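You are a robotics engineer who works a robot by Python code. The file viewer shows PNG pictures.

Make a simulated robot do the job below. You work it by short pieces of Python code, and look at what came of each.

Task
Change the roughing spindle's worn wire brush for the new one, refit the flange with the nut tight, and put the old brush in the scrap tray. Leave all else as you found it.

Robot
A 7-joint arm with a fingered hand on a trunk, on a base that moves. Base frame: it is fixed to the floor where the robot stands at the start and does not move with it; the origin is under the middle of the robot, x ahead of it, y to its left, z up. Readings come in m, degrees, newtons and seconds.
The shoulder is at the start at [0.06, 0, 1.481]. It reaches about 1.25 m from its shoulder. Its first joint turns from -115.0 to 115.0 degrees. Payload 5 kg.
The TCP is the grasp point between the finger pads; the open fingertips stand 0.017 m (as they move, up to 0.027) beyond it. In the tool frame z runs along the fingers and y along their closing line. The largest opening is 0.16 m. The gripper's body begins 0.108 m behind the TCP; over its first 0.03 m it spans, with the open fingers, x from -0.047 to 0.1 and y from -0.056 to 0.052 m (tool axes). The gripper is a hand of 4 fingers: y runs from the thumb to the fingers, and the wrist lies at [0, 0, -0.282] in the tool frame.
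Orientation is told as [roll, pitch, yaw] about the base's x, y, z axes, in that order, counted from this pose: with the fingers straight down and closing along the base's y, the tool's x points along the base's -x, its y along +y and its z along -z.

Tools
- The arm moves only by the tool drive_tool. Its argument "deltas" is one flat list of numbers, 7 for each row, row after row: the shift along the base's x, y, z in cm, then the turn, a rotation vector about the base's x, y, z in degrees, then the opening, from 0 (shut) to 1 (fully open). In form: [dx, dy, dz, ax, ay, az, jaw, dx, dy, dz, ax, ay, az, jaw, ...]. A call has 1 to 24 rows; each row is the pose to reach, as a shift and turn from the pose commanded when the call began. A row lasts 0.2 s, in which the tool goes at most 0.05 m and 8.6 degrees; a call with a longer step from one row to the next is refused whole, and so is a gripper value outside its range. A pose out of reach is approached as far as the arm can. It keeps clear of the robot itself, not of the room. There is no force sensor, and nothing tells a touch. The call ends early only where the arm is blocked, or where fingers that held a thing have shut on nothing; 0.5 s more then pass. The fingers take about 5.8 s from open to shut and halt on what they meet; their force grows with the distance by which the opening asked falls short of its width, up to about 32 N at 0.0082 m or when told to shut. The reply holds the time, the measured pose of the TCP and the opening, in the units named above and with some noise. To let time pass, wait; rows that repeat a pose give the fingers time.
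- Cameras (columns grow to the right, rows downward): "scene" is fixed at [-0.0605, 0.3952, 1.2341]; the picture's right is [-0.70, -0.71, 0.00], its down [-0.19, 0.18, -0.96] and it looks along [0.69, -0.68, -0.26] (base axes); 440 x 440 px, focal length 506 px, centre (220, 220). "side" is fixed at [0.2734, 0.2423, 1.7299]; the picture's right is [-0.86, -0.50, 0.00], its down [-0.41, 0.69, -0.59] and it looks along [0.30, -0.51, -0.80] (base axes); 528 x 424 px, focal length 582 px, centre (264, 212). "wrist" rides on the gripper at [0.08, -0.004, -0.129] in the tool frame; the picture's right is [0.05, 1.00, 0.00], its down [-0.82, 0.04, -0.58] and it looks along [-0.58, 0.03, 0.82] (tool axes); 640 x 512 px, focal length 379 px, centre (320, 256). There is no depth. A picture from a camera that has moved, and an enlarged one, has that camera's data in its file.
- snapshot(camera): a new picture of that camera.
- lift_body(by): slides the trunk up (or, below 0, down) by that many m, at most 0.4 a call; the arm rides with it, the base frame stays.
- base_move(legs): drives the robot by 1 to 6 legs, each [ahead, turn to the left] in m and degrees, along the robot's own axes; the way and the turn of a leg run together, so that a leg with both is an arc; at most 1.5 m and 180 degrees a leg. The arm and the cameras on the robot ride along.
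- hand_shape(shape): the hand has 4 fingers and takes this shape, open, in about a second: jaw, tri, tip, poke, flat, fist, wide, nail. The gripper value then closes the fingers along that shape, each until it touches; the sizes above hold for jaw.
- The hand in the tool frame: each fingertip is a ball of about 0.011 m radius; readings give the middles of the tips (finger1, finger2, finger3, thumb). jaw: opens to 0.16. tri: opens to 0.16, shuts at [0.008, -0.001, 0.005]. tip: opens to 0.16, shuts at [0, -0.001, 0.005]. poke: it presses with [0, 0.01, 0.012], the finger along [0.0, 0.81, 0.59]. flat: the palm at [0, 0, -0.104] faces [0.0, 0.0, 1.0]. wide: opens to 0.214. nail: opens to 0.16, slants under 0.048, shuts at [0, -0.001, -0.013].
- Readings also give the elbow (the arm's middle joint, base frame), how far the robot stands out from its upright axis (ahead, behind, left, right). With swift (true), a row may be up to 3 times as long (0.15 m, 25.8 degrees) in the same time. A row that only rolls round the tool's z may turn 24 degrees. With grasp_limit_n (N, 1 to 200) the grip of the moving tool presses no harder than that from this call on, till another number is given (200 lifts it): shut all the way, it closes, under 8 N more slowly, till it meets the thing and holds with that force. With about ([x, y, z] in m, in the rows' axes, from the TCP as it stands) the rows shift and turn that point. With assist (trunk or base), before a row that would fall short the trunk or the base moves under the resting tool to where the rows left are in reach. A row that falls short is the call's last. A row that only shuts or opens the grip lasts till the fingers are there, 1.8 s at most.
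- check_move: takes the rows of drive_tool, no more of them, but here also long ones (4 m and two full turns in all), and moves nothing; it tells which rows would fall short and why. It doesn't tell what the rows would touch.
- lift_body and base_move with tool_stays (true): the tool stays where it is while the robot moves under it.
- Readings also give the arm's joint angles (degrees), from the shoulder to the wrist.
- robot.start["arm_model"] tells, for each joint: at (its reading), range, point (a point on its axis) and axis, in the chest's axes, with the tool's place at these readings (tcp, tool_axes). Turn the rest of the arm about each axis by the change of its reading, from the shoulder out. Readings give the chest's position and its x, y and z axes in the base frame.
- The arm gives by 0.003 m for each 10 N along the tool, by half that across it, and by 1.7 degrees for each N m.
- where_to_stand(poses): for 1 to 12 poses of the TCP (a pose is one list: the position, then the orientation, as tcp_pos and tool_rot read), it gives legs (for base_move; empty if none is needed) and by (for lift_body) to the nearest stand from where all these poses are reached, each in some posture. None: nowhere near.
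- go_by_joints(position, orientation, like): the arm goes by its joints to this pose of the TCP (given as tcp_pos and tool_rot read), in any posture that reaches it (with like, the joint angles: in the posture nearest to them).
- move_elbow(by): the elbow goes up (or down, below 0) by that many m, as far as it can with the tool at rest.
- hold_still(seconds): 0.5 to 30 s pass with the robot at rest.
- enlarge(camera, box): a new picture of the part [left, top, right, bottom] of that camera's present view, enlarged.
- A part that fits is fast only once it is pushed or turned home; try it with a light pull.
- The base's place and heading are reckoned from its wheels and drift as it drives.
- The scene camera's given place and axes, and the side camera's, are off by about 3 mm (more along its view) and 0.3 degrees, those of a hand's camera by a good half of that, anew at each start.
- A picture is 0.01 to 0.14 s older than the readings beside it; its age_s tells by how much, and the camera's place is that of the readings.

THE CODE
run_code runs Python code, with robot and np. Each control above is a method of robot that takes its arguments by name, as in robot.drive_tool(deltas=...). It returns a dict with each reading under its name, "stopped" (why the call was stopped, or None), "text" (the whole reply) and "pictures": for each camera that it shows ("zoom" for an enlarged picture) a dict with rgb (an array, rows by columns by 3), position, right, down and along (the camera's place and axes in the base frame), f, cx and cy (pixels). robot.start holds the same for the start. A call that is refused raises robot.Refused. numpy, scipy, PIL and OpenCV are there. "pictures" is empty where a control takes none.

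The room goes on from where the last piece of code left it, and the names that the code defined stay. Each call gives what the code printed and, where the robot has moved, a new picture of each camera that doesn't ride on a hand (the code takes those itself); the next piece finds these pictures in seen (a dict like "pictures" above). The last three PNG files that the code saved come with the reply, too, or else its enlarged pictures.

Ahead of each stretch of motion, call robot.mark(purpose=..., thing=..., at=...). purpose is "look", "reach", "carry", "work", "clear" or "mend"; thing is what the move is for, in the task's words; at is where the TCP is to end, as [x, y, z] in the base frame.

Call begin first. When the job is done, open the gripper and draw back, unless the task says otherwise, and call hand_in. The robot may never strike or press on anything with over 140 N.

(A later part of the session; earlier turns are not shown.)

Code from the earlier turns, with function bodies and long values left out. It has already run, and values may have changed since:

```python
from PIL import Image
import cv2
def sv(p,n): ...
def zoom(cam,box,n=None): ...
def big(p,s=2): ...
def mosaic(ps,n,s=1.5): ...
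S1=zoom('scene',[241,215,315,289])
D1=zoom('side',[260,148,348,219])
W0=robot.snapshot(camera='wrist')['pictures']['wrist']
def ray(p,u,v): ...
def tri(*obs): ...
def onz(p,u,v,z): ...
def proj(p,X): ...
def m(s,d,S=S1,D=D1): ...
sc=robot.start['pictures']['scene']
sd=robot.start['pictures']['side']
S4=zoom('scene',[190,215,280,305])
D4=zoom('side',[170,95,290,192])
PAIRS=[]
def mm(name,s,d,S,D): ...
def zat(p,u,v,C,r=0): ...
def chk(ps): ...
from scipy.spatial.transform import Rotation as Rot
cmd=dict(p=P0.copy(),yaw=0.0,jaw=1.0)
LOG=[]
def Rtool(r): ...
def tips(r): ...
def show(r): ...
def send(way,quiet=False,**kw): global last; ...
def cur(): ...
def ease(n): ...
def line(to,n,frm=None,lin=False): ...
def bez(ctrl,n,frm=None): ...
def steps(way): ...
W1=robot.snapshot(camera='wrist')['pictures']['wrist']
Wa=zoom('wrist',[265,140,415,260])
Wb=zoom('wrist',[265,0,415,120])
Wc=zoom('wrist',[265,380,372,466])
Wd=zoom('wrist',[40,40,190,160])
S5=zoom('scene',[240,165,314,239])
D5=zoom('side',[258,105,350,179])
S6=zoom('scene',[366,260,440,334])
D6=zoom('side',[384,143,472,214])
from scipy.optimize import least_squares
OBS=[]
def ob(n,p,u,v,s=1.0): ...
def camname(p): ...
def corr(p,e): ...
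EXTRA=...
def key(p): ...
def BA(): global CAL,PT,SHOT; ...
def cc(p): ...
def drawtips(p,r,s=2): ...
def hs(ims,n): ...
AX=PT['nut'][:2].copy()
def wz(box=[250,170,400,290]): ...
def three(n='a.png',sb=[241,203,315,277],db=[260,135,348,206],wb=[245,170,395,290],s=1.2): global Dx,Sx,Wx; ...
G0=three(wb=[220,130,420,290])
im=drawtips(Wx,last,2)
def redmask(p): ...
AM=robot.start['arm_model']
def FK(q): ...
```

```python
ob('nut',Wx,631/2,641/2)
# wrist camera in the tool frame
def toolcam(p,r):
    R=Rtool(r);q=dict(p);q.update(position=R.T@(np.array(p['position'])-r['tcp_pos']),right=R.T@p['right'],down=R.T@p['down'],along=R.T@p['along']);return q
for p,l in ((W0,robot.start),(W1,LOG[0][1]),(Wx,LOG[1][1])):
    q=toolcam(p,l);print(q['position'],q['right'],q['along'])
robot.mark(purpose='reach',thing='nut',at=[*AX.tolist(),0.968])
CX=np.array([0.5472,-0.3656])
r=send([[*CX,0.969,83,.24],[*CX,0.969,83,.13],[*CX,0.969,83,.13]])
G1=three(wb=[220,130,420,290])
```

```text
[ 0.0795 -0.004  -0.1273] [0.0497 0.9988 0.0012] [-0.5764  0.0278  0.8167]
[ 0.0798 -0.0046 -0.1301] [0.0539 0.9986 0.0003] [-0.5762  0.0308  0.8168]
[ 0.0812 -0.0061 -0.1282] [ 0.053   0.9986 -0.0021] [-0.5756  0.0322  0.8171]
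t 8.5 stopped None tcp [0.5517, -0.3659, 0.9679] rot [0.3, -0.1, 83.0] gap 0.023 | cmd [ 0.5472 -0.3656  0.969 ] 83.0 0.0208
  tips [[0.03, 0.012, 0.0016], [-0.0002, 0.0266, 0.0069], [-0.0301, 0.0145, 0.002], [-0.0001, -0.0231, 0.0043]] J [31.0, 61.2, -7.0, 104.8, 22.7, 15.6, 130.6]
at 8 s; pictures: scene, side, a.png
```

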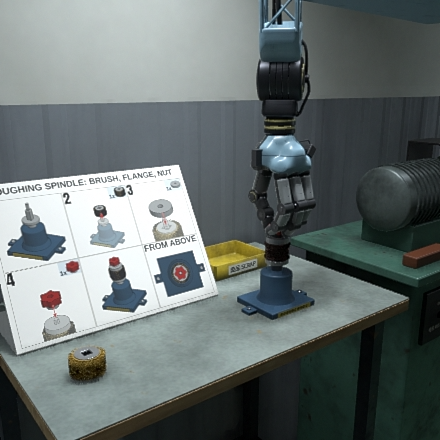

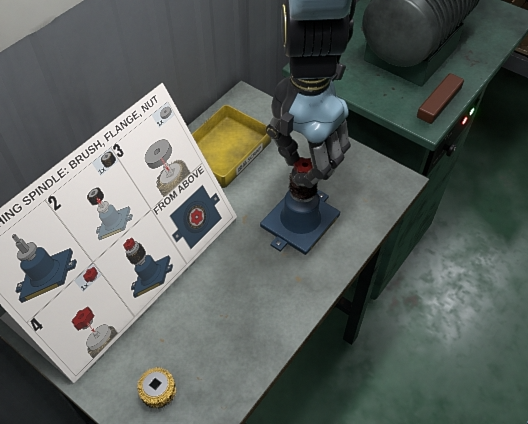

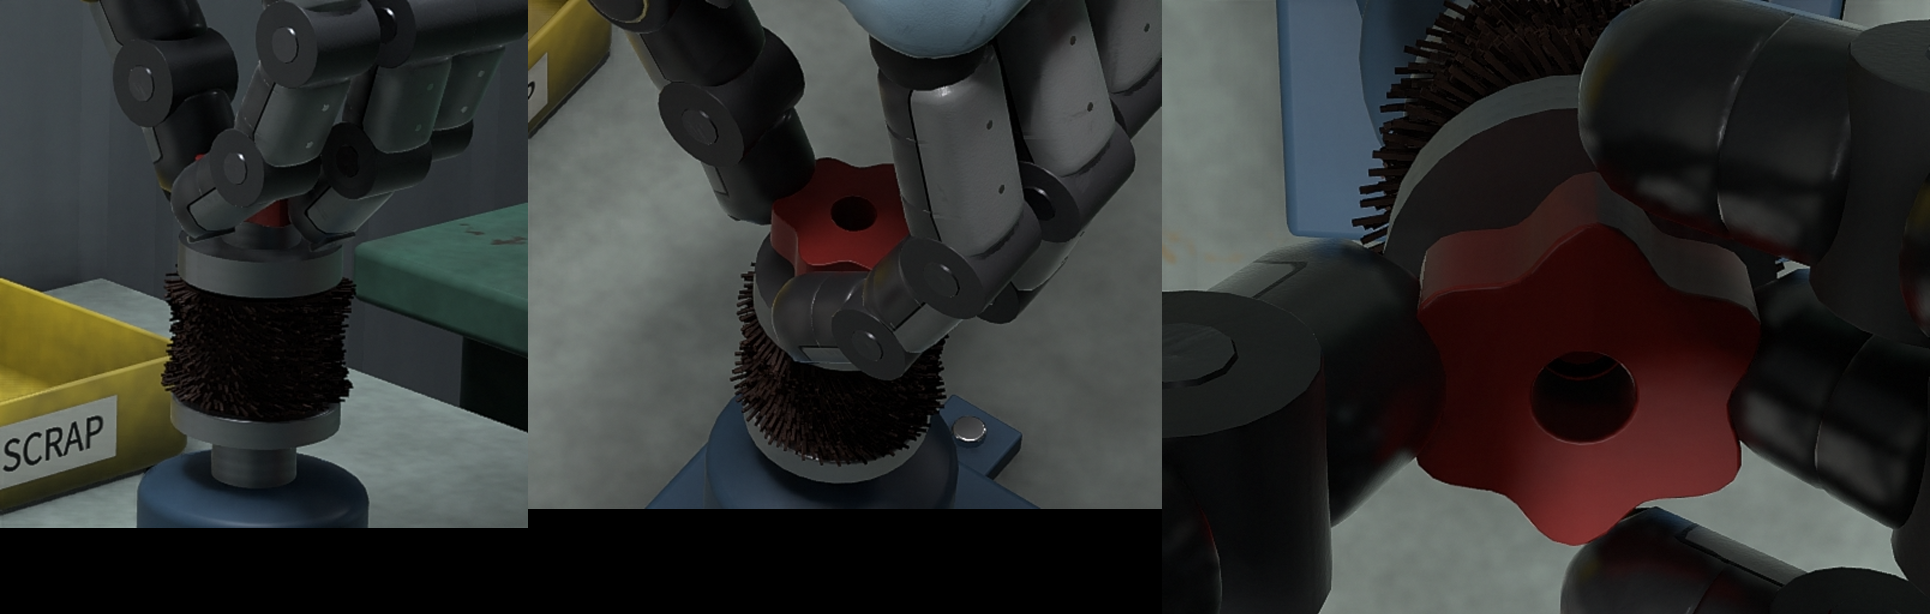

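```python
robot.mark(purpose='work',thing='nut',at=[*AX.tolist(),0.968])
r=send([[*CX,0.969,a,.13] for a in (89,99,111,123,135,143)])
G2=three(wb=[220,130,420,290])
```

```text
t 10.2 stopped None tcp [0.5484, -0.3651, 0.9684] rot [0.1, -0.1, 143.1] gap 0.0238 | cmd [ 0.5472 -0.3656  0.969 ] 143.0 0.0208
  tips [[0.0288, 0.0158, 0.0048], [0.0004, 0.0256, 0.0071], [-0.0302, 0.0181, 0.0048], [0.0009, -0.025, 0.0037]] J [37.7, 60.9, 1.3, 105.3, -5.6, 13.8, 95.4]
at 10 s; pictures: scene, side, a.png
```

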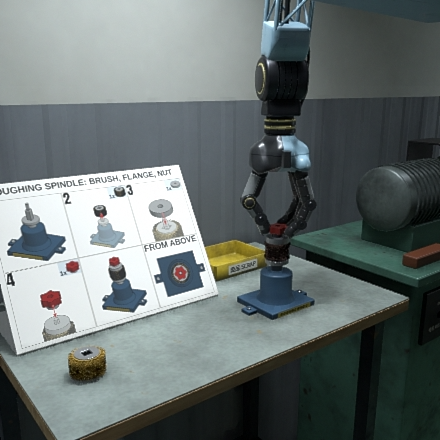

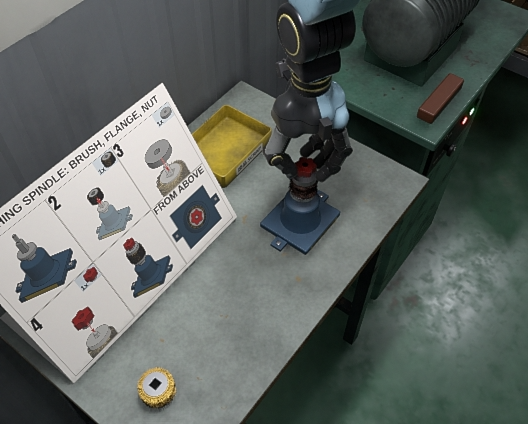

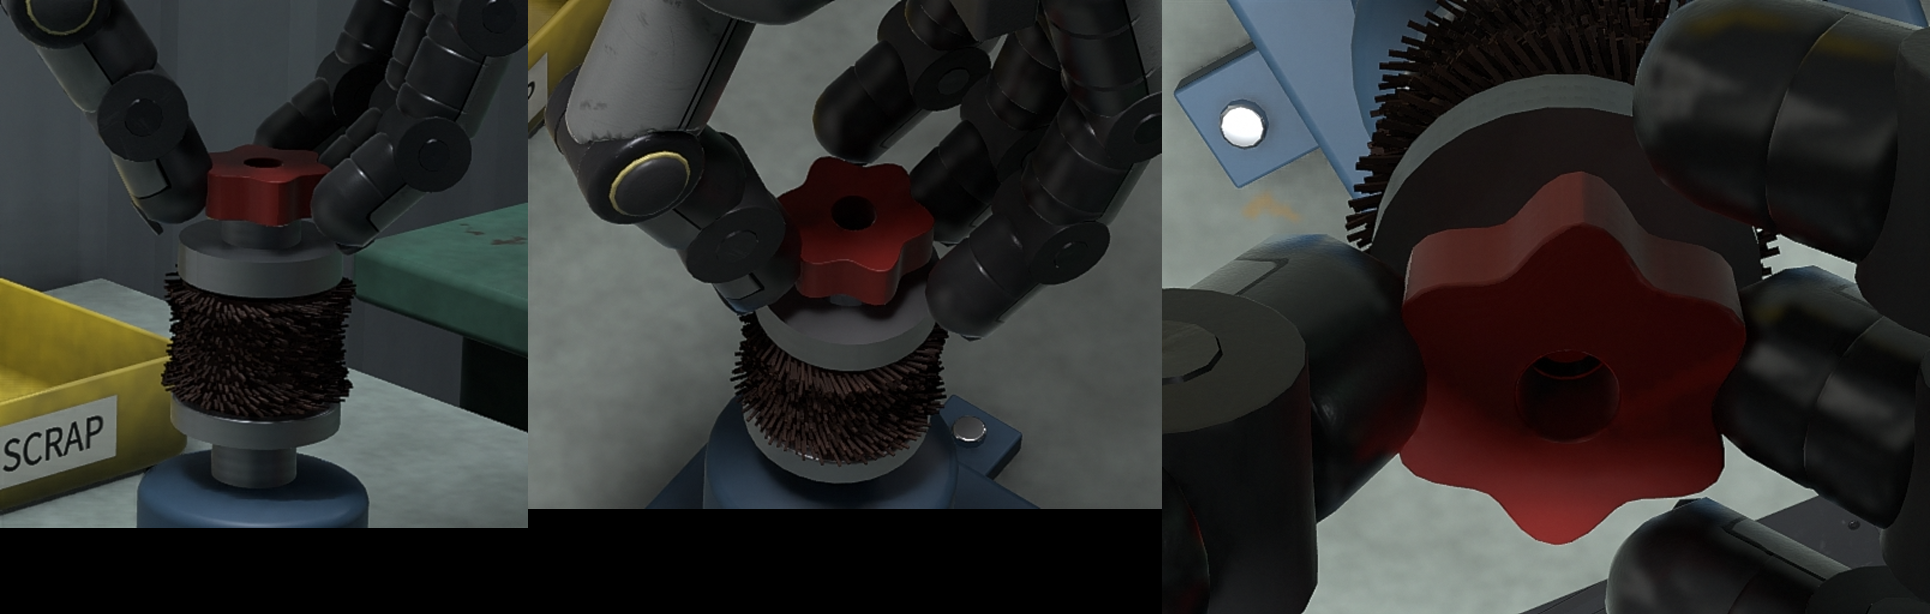

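```python
from scipy.ndimage import map_coordinates,gaussian_filter
def circ_fit(p,c3,R,chan=None,sign=0,angs=None,w=0.0012,ret=False,q=None):
    """refine a horizontal circle's edge in picture p; returns pixel of its centre and radius (on plane z=c3[2])"""
    q=q or cc(p);a=np.asarray(p['rgb']).astype(float);g=a[...,chan] if chan is not None else a.mean(2);g=gaussian_filter(g,0.8)
    c=np.array(c3,float);angs=np.radians(np.arange(0,360,5) if angs is None else np.array(angs))
    for it in range(3):
        pts=[];ws=[]
        for t in angs:
            e=np.array([np.cos(t),np.sin(t),0]);rs=R+np.linspace(-w,w,61);uv=proj(q,c+rs[:,None]*e)
            v=map_coordinates(g,[uv[:,1]-.5,uv[:,0]-.5],order=3);d=np.gradient(v);d=np.abs(d) if sign==0 else d*sign
            k=d.argmax();pts.append(c+rs[k]*e);ws.append(d[k])
        pts=np.array(pts)
        o=least_squares(lambda x:np.linalg.norm(pts[:,:2]-x[:2],axis=1)-x[2],[c[0],c[1],R],loss='cauchy',f_scale=0.0002,x_scale=1e-3)
        c[:2]=o.x[:2];R=o.x[2];w*=0.8
    return proj(q,c),c,R
for p in (S1,G2[0],D1,G0[1],G1[1],G2[1]):
    u,c,R=circ_fit(p,PT['nut'],0.0055,0,1,w=0.002);print(u,c,R,zat(cc(p),*u,AX))
```

```text
[219.8865  65.2854] [ 0.5459 -0.3646  0.9675] 0.005136752959754686 0.967490760459969
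[219.1169 135.7422] [ 0.5469 -0.3653  0.9675] 0.005279439427201326 0.9678091809369782
[271.411  100.5454] [ 0.5461 -0.3644  0.9675] 0.00548537101367508 0.9672355317780281
[271.5179 178.0604] [ 0.5461 -0.3644  0.9675] 0.005483885741512651 0.9672764132463784
[271.5482 178.1189] [ 0.546  -0.3644  0.9675] 0.005501318531147644 0.9672519331276349
[271.4664 177.4413] [ 0.5462 -0.3646  0.9675] 0.005446992029557224 0.9675445979140006
at 10 s; pictures: none, as the robot has not moved
```

```python
def chkw(way):
    rows=[]
    for w in way: rows+=[*((np.array(w[:3])-cmd['p'])*100),0,0,w[3]-cmd['yaw'],w[4]]
    t=robot.check_move(deltas=[float(x) for x in rows])['text'].split('\n')[0];print(t);return t.startswith('every')
chkw([[*CX,0.969,a,.13] for a in range(163,520,20)])
def roll(to,z=None,jaw=None,step=22,xy=None):
    d=to-cmd['yaw'];n=int(np.ceil(abs(d)/step))+1
    w=np.ones(n);w[0]=w[-1]=0.5;s=np.cumsum(w)/w.sum()
    a=cur();b=a.copy();b[3]=to
    if z is not None:b[2]=z
    if jaw is not None:b[4]=jaw
    if xy is not None:b[:2]=xy
    return [a+(b-a)*t for t in s]
r=send(roll(383,0.9703))
G3=three(wb=[220,130,420,290])
Wf3=robot.snapshot(camera='wrist')['pictures']['wrist'];sv(Wf3,'b.png')
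```

```text
would fall short: row 17, 18 (row 17: joint 7 at its end (1 is at the shoulder); short by 0.0 m and 16.0 degrees; another posture of the arm reaches the last pose; with assist the robot looks for a place from which the rows are in reach)
t 13.0 stopped None tcp [0.548, -0.367, 0.969] rot [-0.3, -0.1, 23.1] gap 0.0239 | cmd [ 0.5472 -0.3656  0.9703] 383.0 0.0208
  tips [[0.0288, 0.0158, 0.0048], [0.0004, 0.0256, 0.0071], [-0.0302, 0.0181, 0.0048], [0.0009, -0.025, 0.0037]] J [68.2, 71.1, 39.2, 105.4, -79.1, 37.5, -90.2]
at 13 s; pictures: scene, side, a.png, b.png
```

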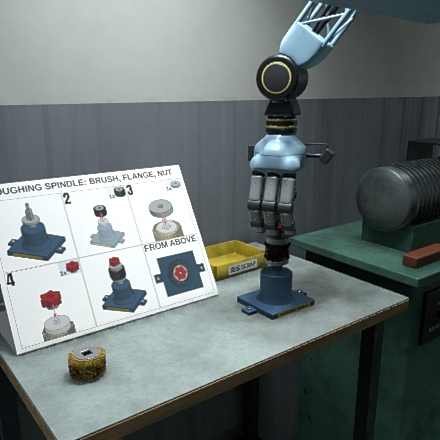

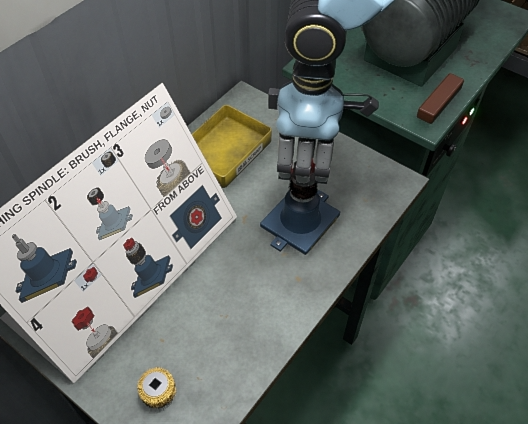

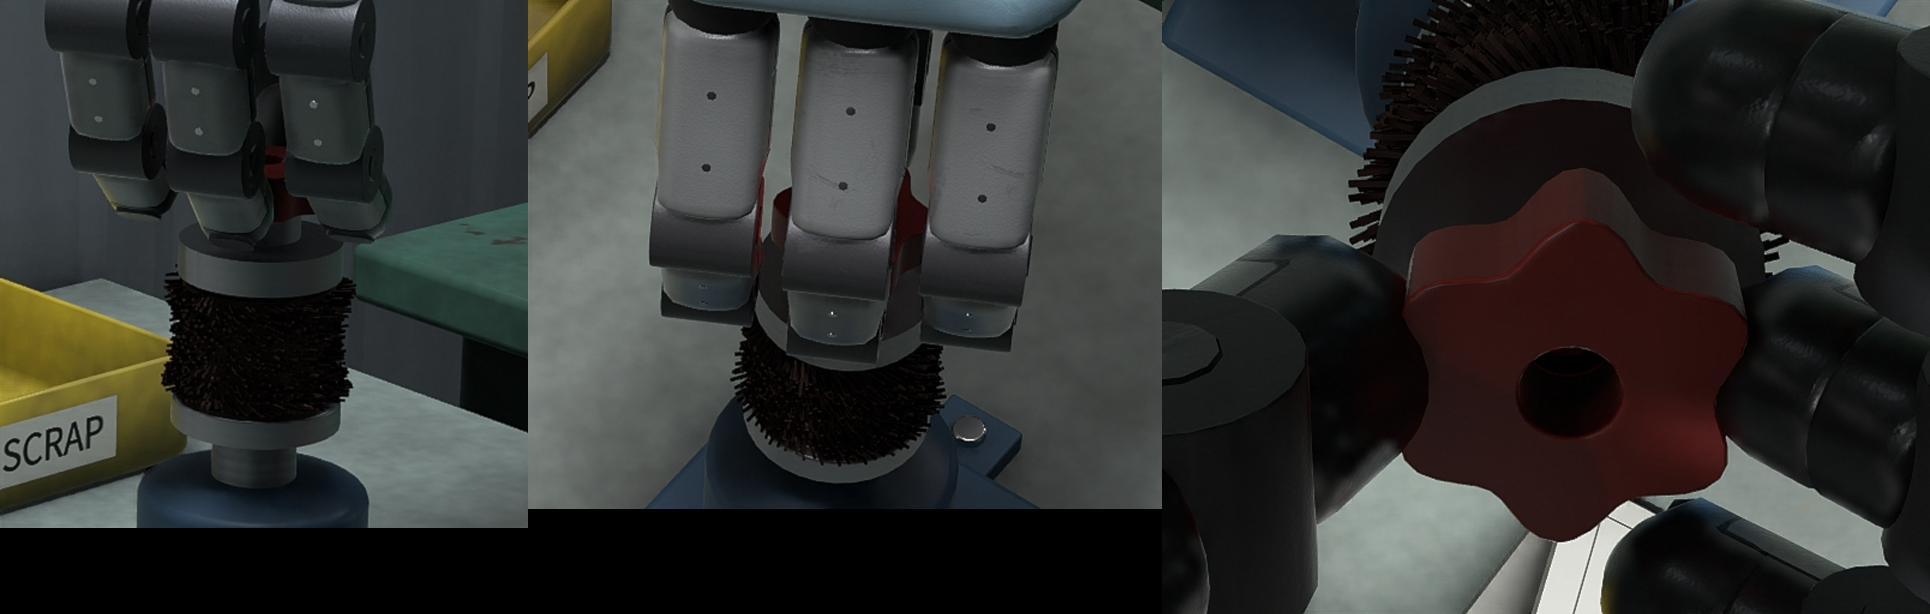

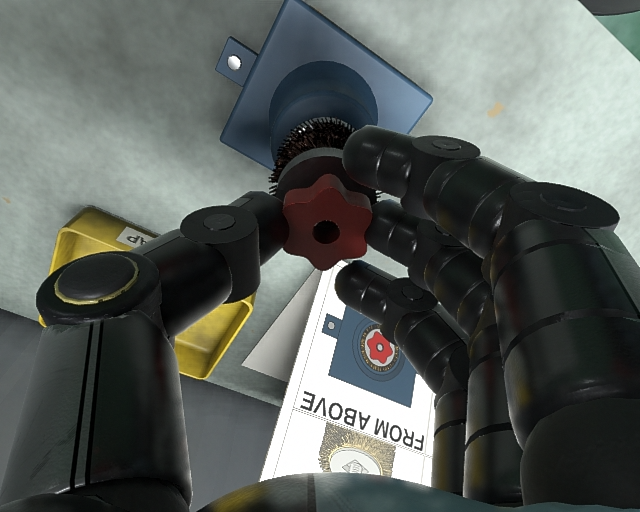

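```python
def wbolt(name,save=None):
    w=robot.snapshot(camera='wrist')['pictures']['wrist'];u=proj(cc(w),PT[name])
    if not(10<u[0]<630 and 10<u[1]<500): print('out',u);return
    x=int(np.clip(u[0]-60,0,520));y=int(np.clip(u[1]-48,0,416));p=zoom('wrist',[x,y,x+120,y+96])
    uv,c,R=circ_fit(p,PT[name],0.0042,None,-1,w=0.003);uv,c,R=circ_fit(p,c,R,None,-1,w=0.001);print(name,uv,(c-PT[name])*1e3,R)
    im=big(p,1);cv2.drawMarker(im,tuple(int(x) for x in uv),(255,0,0),cv2.MARKER_CROSS,30,1)
    return p,uv,im
o1=wbolt('bolt2')
ob('bolt2',G2[2],(1244-1162)/1.2,126/1.2,1.5)
r=send(roll(443,0.9706))
G4=three(wb=[220,130,420,290])
hs([o1[2]],'b.png')
def nutz(p,z0):
    u,c,R=circ_fit(p,[*AX,z0],0.0055,0,1,w=0.002);z=zat(cc(p),*u,AX);print('nut top',round(z,5),'R',round(R,5));return z
nutz(G4[1],0.969)
```

```text
bolt2 [319.8719 287.5716] [3.0877 0.791  0.    ] 0.004089846817725697
t 14.2 stopped None tcp [0.5494, -0.3651, 0.9706] rot [0.2, 0.1, 83.4] gap 0.0239 | cmd [ 0.5472 -0.3656  0.9706] 443.0 0.0208
  tips [[0.0288, 0.0158, 0.0048], [0.0004, 0.0256, 0.0071], [-0.0302, 0.0181, 0.0048], [0.0009, -0.025, 0.0037]] J [71.5, 74.2, 44.3, 105.1, -82.9, 42.7, -149.6]
nut top 0.96877 R 0.00549
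at 14 s; pictures: scene, side, a.png, b.png
```

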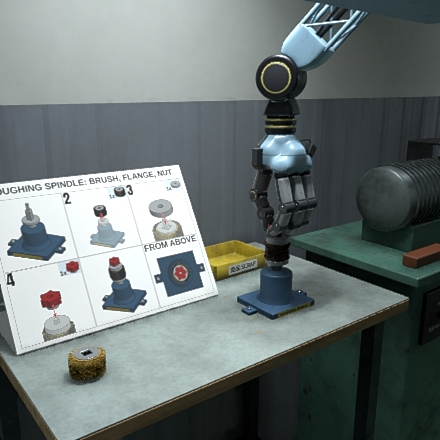

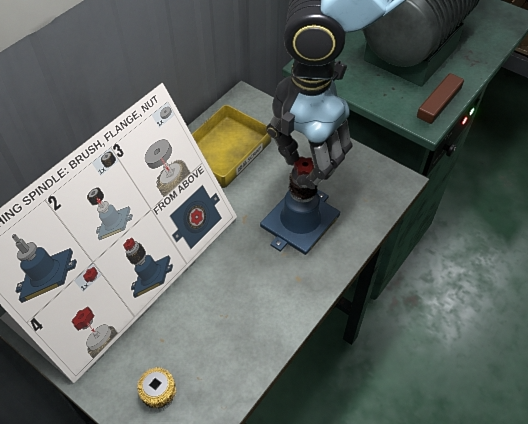

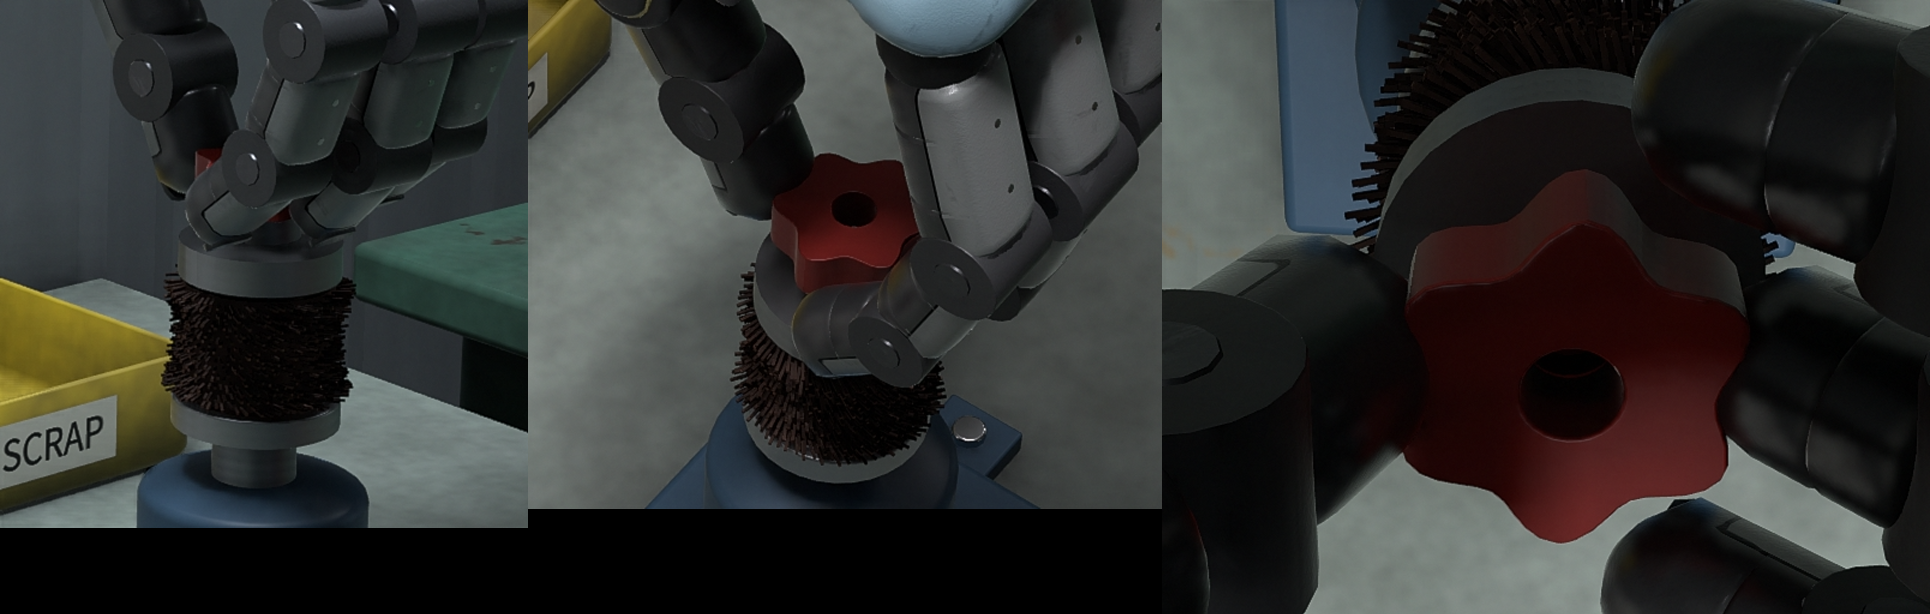

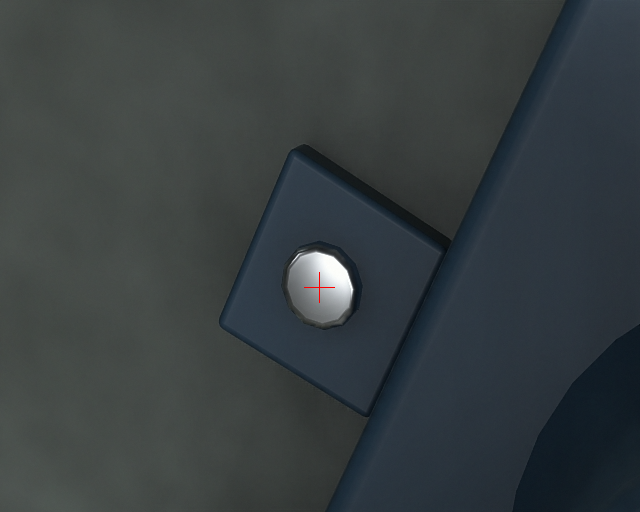

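```python
ob('bolt2',o1[0],*o1[1],1.5)
turned=360
robot.mark(purpose='work',thing='nut',at=[*AX.tolist(),0.970])
a=cur();a[4]=.29
cmd_bak=dict(cmd);cmd['jaw']=.29;way=[a]+roll(23,0.9703,step=23);cmd.update(cmd_bak)
if not chkw(way):
    cmd['jaw']=.29;way=[a]+roll(83,0.9703,step=23);cmd.update(cmd_bak)
r=send(way)
G5=three(wb=[220,130,420,290]);o2=wbolt('bolt2')
u,c,R=circ_fit(Wx,[*AX,0.969],0.0055,0,1,w=0.003);print(u,c,R)
```

```text
Traceback (most recent call last):
  File "code19", line 6, in <module>
    if not chkw(way):
           ~~~~^^^^^
  File "code17", line 4, in chkw
    t=robot.check_move(deltas=[float(x) for x in rows])['text'].split('\n')[0];print(t);return t.startswith('every')
      ~~~~~~~~~~~~~~~~^^^^^^^^^^^^^^^^^^^^^^^^^^^^^^^^^
Refused: -408.94736842105266 is not a number from -400 to 400
at 14 s; pictures: none, as the robot has not moved
```

```python
def back(to,z,jaw=.29):
    a=cur();a[4]=jaw;bak=dict(cmd);cmd['jaw']=jaw;way=[a]+roll(to,z,step=23);cmd.update(bak)
    assert chkw(way)
    return send(way)
r=back(83,0.9703)
G5=three(wb=[220,130,420,290])
u,c,R=circ_fit(Wx,[*AX,0.969],0.0055,0,1,w=0.003);print(u,c,R);nutz(Dx,0.969)
```

```text
every row is in reach
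t 19.4 stopped None tcp [0.548, -0.3661, 0.9696] rot [-0.1, -0.3, 82.6] gap 0.0453 | cmd [ 0.5472 -0.3656  0.9703] 83.0 0.0464
  tips [[0.0294, 0.0323, 0.0063], [0.0001, 0.0346, 0.0061], [-0.0308, 0.0335, 0.006], [-0.0002, -0.0369, 0.0037]] J [22.7, 62.7, -17.5, 105.2, 50.6, 20.5, 107.5]
[333.7603 334.077 ] [ 0.5465 -0.3652  0.969 ] 0.005494811798551577
nut top 0.96877 R 0.00548
at 19 s; pictures: scene, side, a.png
```

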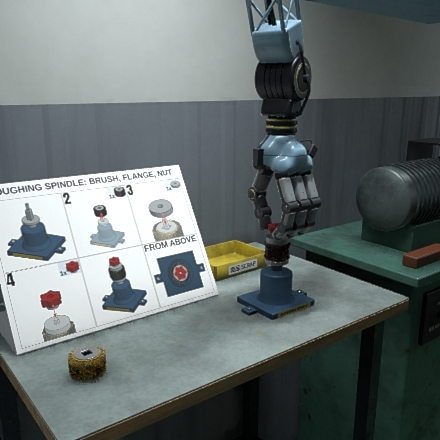

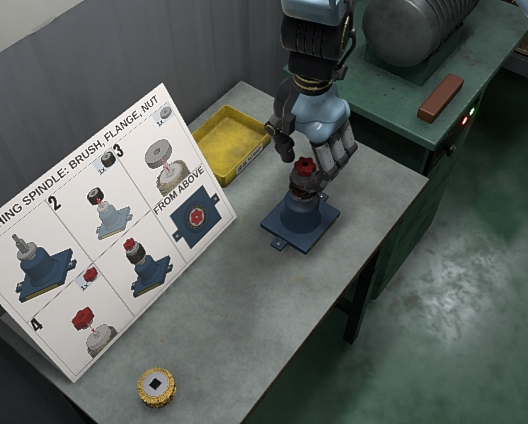

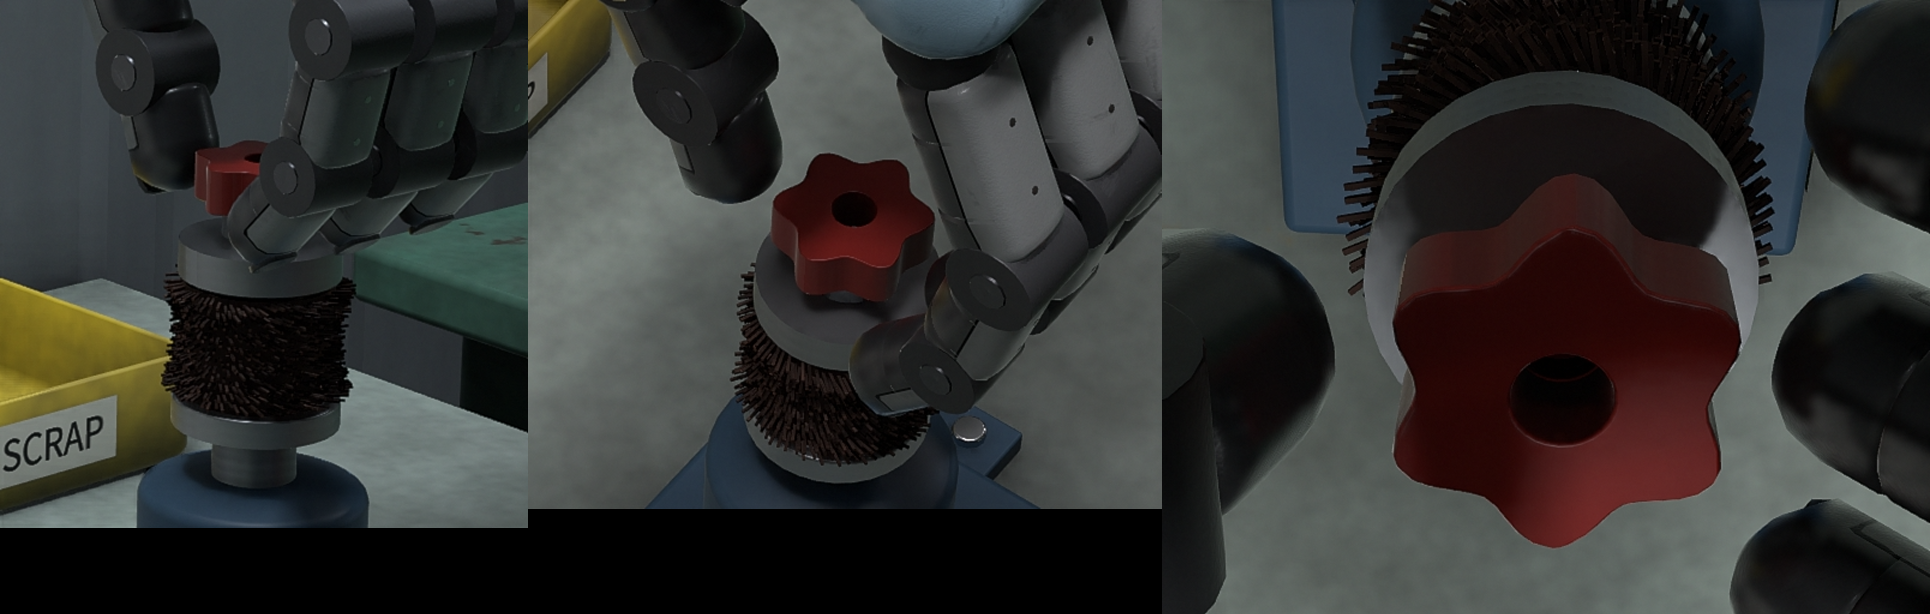

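```python
CX=np.array([0.5469,-0.3654])
def stroke(to,z,jaw=.13,**kw):
    a=cur();a[4]=jaw;bak=dict(cmd);cmd['jaw']=jaw;way=[a]+roll(to,z,step=23,xy=CX);cmd.update(bak)
    assert chkw(way)
    return send(way,**kw)
r=stroke(443,0.9730,grasp_limit_n=15);turned+=360
G6=three(wb=[220,130,420,290])
u,c,R=circ_fit(Wx,[*AX,0.9705],0.0055,0,1,w=0.003);print(u,c,R);nutz(Dx,0.9705)
```

```text
every row is in reach
t 24.5 stopped None tcp [0.5474, -0.3659, 0.9709] rot [0.0, -0.1, 82.9] gap 0.023 | cmd [ 0.5469 -0.3654  0.973 ] 443.0 0.0208
  tips [[0.0303, 0.0173, 0.0048], [0.0011, 0.026, 0.0072], [-0.0301, 0.0183, 0.005], [-0.0005, -0.0245, 0.0042]] J [68.1, 71.0, 39.4, 105.4, -78.8, 37.7, -150.2]
[337.8248 327.1252] [ 0.5458 -0.3654  0.9705] 0.005509752950912323
nut top 0.97022 R 0.0055
at 24 s; pictures: scene, side, a.png
```

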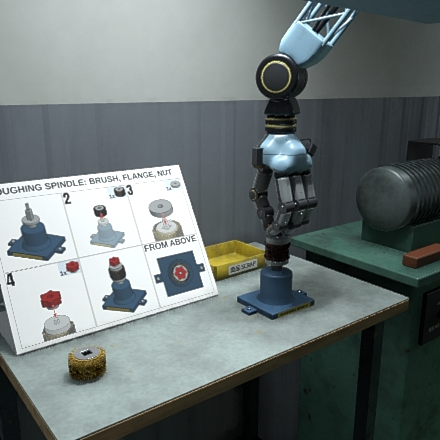

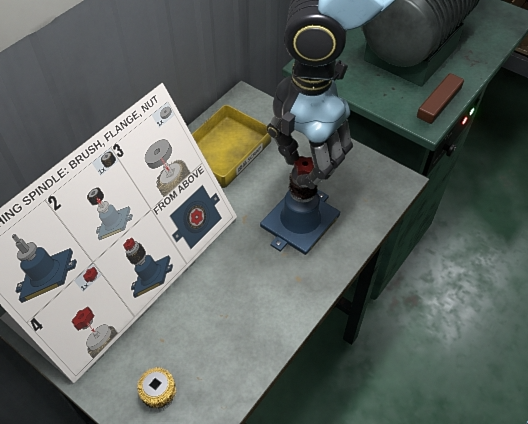

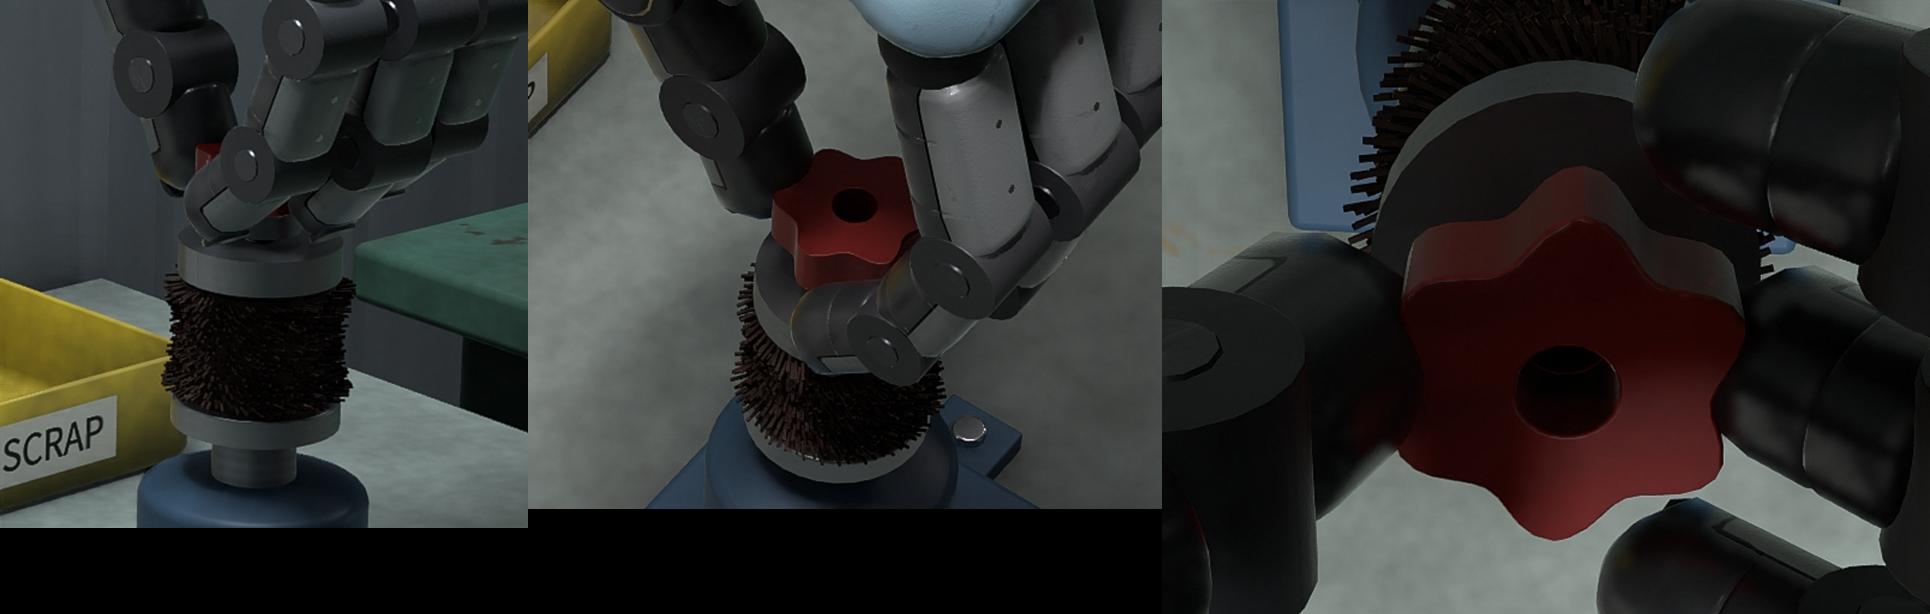

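```python
def cycle():
    global turned
    z0=0.969+turned/360*0.0015
    back(83,z0)
    r=stroke(443,z0+0.0015+0.0018);turned+=360
    three(wb=[220,130,420,290])
    ze=0.96725+turned/360*0.0015
    z=nutz(Dx,ze+0.0007);print('turned',turned,'expected',ze,'excess mm',(z-ze)*1e3)
    print(circ_fit(Wx,[*AX,z],0.0055,0,1,w=0.003))
    return z-ze
e=cycle()
```

```text
every row is in reach
t 29.7 stopped None tcp [0.5473, -0.3668, 0.9687] rot [-0.1, -0.4, 82.5] gap 0.0475 | cmd [ 0.5469 -0.3654  0.972 ] 83.0 0.0464
  tips [[0.0302, 0.0328, 0.0062], [0.0004, 0.0344, 0.006], [-0.0306, 0.0334, 0.0056], [0.0002, -0.0356, 0.0037]] J [22.9, 62.3, -17.3, 105.5, 50.6, 20.4, 107.6]
every row is in reach
t 34.6 stopped None tcp [0.5489, -0.3654, 0.9736] rot [-0.1, 0.1, 82.8] gap 0.0238 | cmd [ 0.5469 -0.3654  0.9753] 443.0 0.0208
  tips [[0.0303, 0.016, 0.0039], [0.0009, 0.0266, 0.007], [-0.0298, 0.0162, 0.0032], [0.0001, -0.0245, 0.0037]] J [68.8, 71.3, 40.4, 105.5, -79.5, 38.7, -149.9]
nut top 0.97174 R 0.00553
turned 1080 expected 0.97175 excess mm -0.005086097757067698
(array([336.2269, 327.2925]), array([ 0.5465, -0.3652,  0.9717]), np.float64(0.005436521025322816))
at 35 s; pictures: scene, side, a.png
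```

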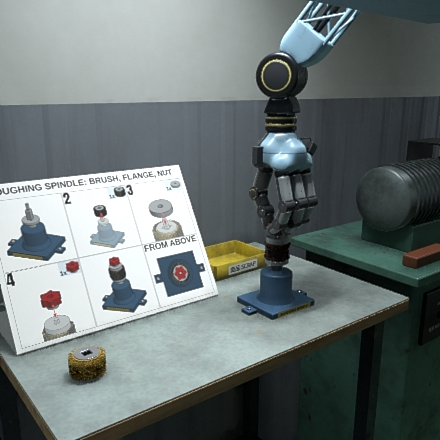

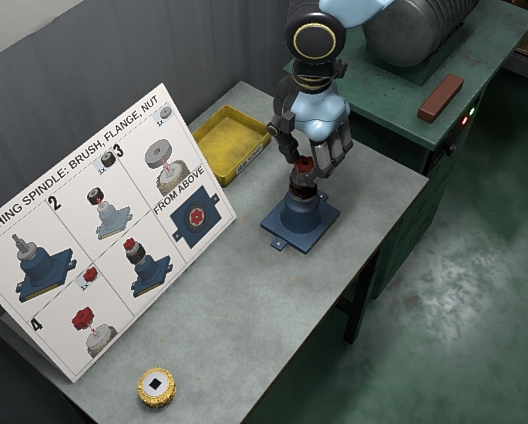

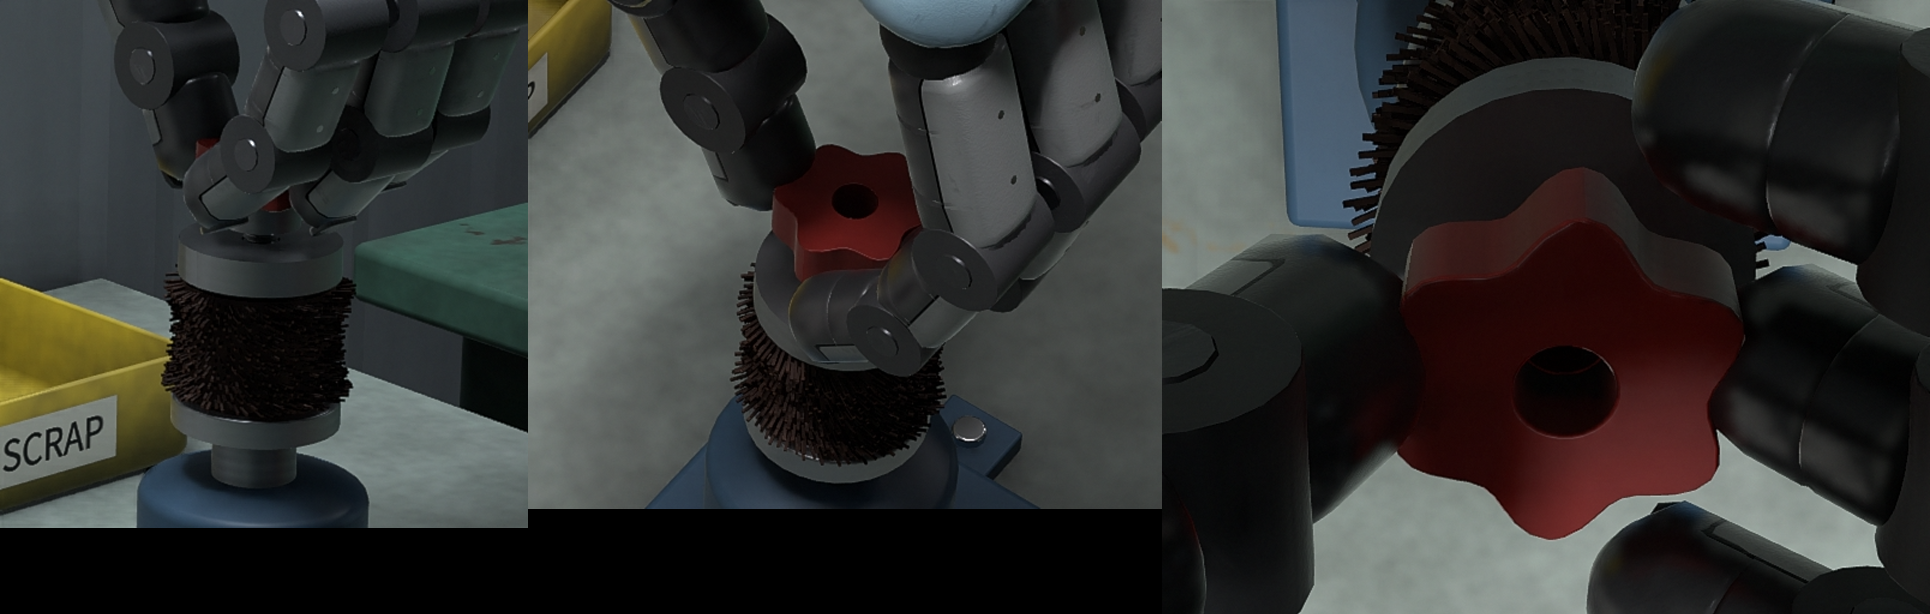

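```python
e=cycle()
```

```text
every row is in reach
t 39.9 stopped None tcp [0.5478, -0.3654, 0.9721] rot [-0.2, -0.2, 82.8] gap 0.0466 | cmd [ 0.5469 -0.3654  0.9735] 83.0 0.0464
  tips [[0.0303, 0.0327, 0.0054], [0.0002, 0.0338, 0.0064], [-0.0303, 0.0332, 0.0057], [-0.0002, -0.0361, 0.0036]] J [23.5, 62.1, -16.5, 105.6, 49.1, 19.7, 108.5]
every row is in reach
t 44.7 stopped None tcp [0.5485, -0.3665, 0.9748] rot [0.2, -0.3, 83.0] gap 0.0247 | cmd [ 0.5469 -0.3654  0.9768] 443.0 0.0208
  tips [[0.0291, 0.016, 0.0035], [-0.0005, 0.0256, 0.0076], [-0.0296, 0.0169, 0.0036], [0.0001, -0.025, 0.0034]] J [69.9, 72.1, 41.8, 105.4, -79.9, 40.0, -150.3]
nut top 0.97324 R 0.00551
turned 1440 expected 0.9732500000000001 excess mm -0.0056243566983749105
(array([338.8954, 327.1682]), array([ 0.5448, -0.366 ,  0.9732]), np.float64(0.005515465705569401))
at 45 s; pictures: scene, side, a.png
```

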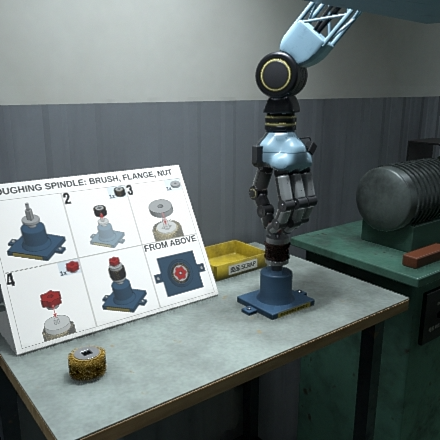

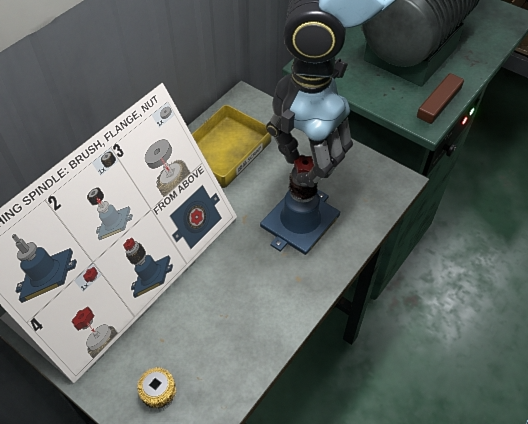

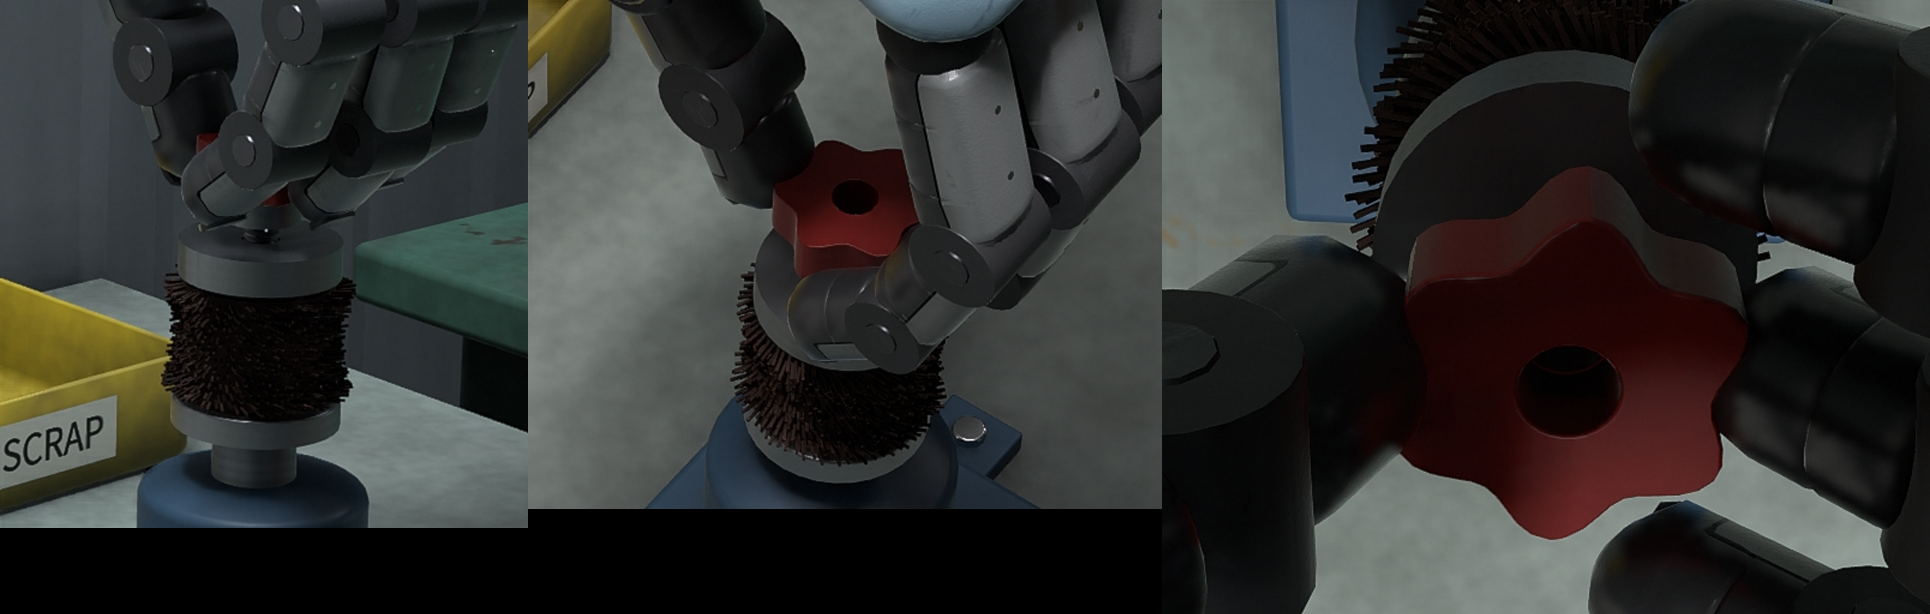

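```python
e=cycle()
```

```text
every row is in reach
t 50.0 stopped None tcp [0.5475, -0.3644, 0.9735] rot [0.1, -0.1, 82.7] gap 0.0455 | cmd [ 0.5469 -0.3654  0.975 ] 83.0 0.0464
  tips [[0.0308, 0.0341, 0.0065], [0.0004, 0.0336, 0.007], [-0.0301, 0.0333, 0.0063], [-0.0004, -0.0363, 0.0039]] J [21.7, 62.3, -18.6, 105.7, 51.8, 21.1, 106.8]
every row is in reach
t 55.0 stopped None tcp [0.5465, -0.364, 0.9783] rot [0.3, -0.1, 83.2] gap 0.0235 | cmd [ 0.5469 -0.3654  0.9783] 443.0 0.0208
  tips [[0.0299, 0.0163, 0.0046], [0.0001, 0.0272, 0.0071], [-0.03, 0.0155, 0.0039], [-0.0005, -0.0237, 0.0039]] J [68.6, 70.6, 40.1, 105.8, -78.1, 38.5, -151.0]
nut top 0.9747 R 0.00558
turned 1800 expected 0.97475 excess mm -0.04508600438357657
(array([336.8627, 308.6496]), array([ 0.5449, -0.3646,  0.9747]), np.float64(0.004514102407023418))
at 55 s; pictures: scene, side, a.png
```

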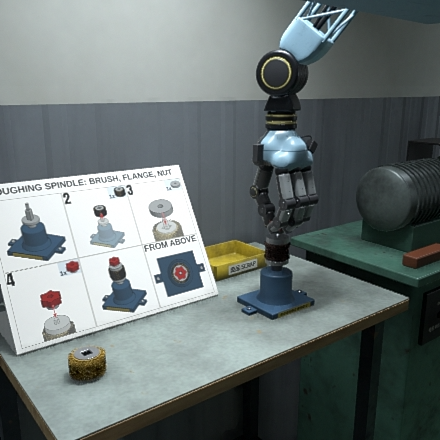

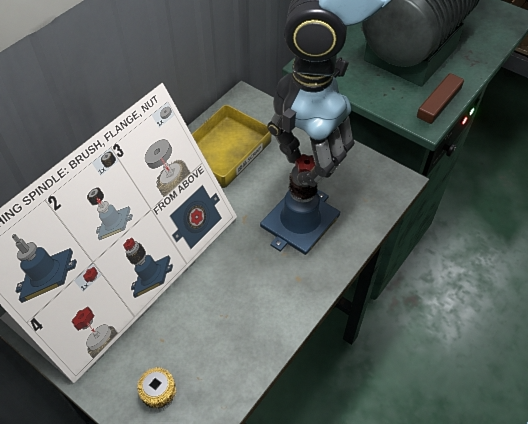

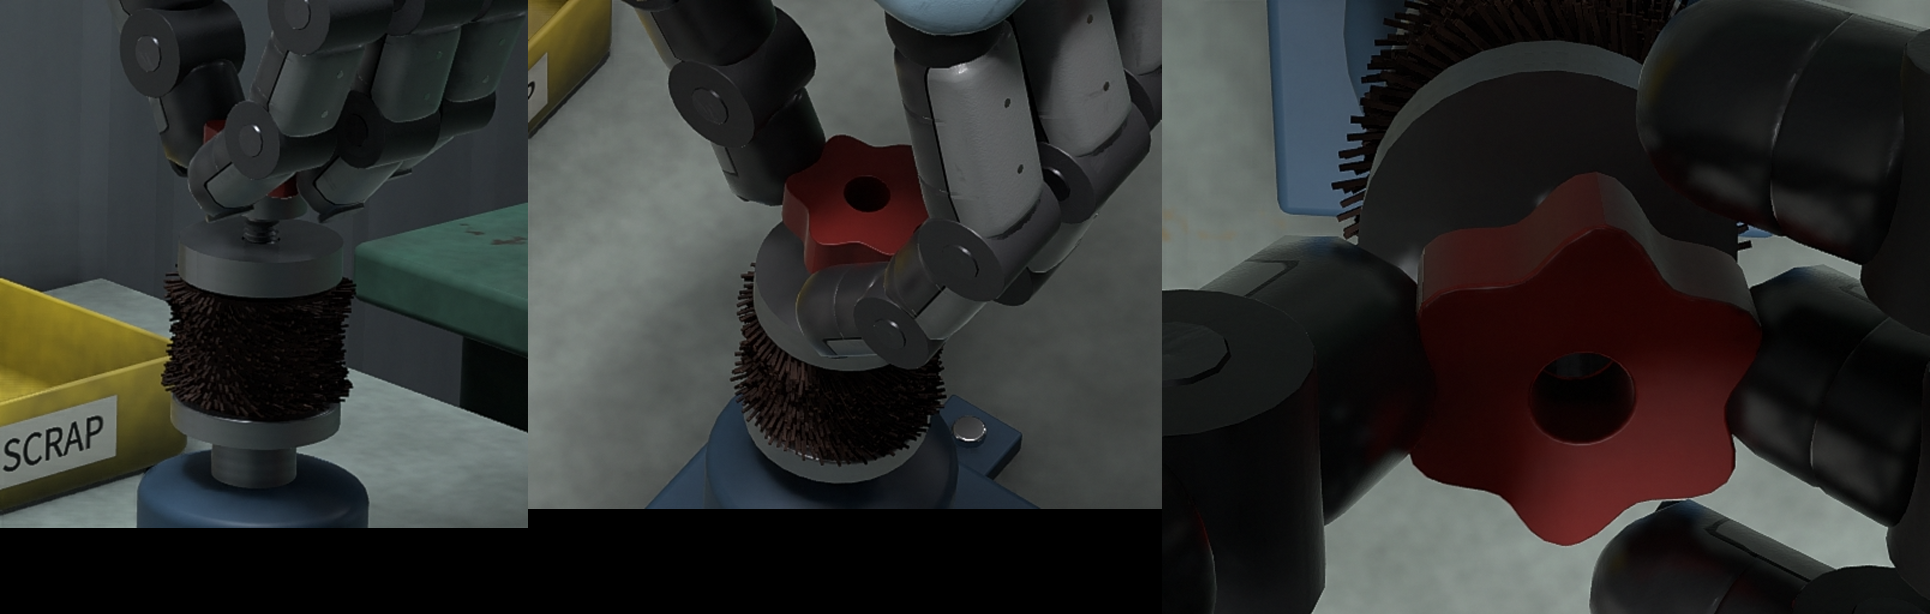

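```python
NP=np.array([0.525,-0.205])
robot.mark(purpose='carry',thing='nut',at=[*NP.tolist(),0.824])
way=bez([[*CX,1.035,443,.13],[CX[0]-.005,CX[1]+.02,1.04,443,.13],[*NP,1.04,443,.13],[NP[0],NP[1]+.01,0.93,443,.13],[*NP,0.834,443,.13]],16)
way+=[np.array([*NP,z,443,.13]) for z in (0.828,0.8255,0.824)]
print(np.array(way)[:,:3]);print(steps(way));assert chkw(way)
r=send(way)
def boxat(cam,X,w=None):
    p={'scene':sc,'side':sd}[cam];u=proj(cc(p),X)
    W,H=(440,440) if cam=='scene' else (528,424);bw,bh=(74,74) if cam=='scene' else (88,71)
    if w: bw,bh=int(bw*w),int(bh*w)
    x=int(np.clip(u[0]-bw/2,0,W-bw));y=int(np.clip(u[1]-bh/2,0,H-bh));return [x,y,x+bw,y+bh]
def look(X,n='a.png',wb=[220,130,420,290],w=None): return three(n,boxat('scene',X,w),boxat('side',X,w),wb)
look([*NP,0.815])
S7=zoom('scene',[241,215,315,289]);D7=zoom('side',[260,148,348,219]);mosaic([S7,D7],'b.png',2)
```

```text
[[ 0.5469 -0.3652  0.9861]
 [ 0.5466 -0.364   0.9961]
 [ 0.546  -0.3607  1.0065]
 [ 0.5449 -0.3535  1.0157]
 [ 0.543  -0.3414  1.0223]
 [ 0.5405 -0.3238  1.0249]
 [ 0.5376 -0.3018  1.0223]
 [ 0.5344 -0.2774  1.0137]
 [ 0.5314 -0.2535  0.9985]
 [ 0.5289 -0.2329  0.9773]
 [ 0.527  -0.2175  0.9513]
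 [ 0.5259 -0.208   0.9227]
 [ 0.5253 -0.2036  0.8943]
 [ 0.5251 -0.2028  0.8687]
 [ 0.525  -0.2037  0.8481]
 [ 0.525  -0.205   0.834 ]
 [ 0.525  -0.205   0.828 ]
 [ 0.525  -0.205   0.8255]
 [ 0.525  -0.205   0.824 ]]
(np.float64(0.030246138630041084), np.float64(5.684341886080802e-14))
every row is in reach
t 59.2 stopped None tcp [0.5249, -0.2062, 0.8234] rot [0.2, -0.2, 82.9] gap 0.0232 | cmd [ 0.525 -0.205  0.824] 443.0 0.0208
  tips [[0.0295, 0.0179, 0.0051], [0.0001, 0.0272, 0.0071], [-0.0305, 0.0181, 0.0049], [-0.0007, -0.0248, 0.0038]] J [54.3, 82.9, 31.5, 108.9, -106.4, 32.8, -113.5]
at 59 s; pictures: scene, side, a.png, b.png
```

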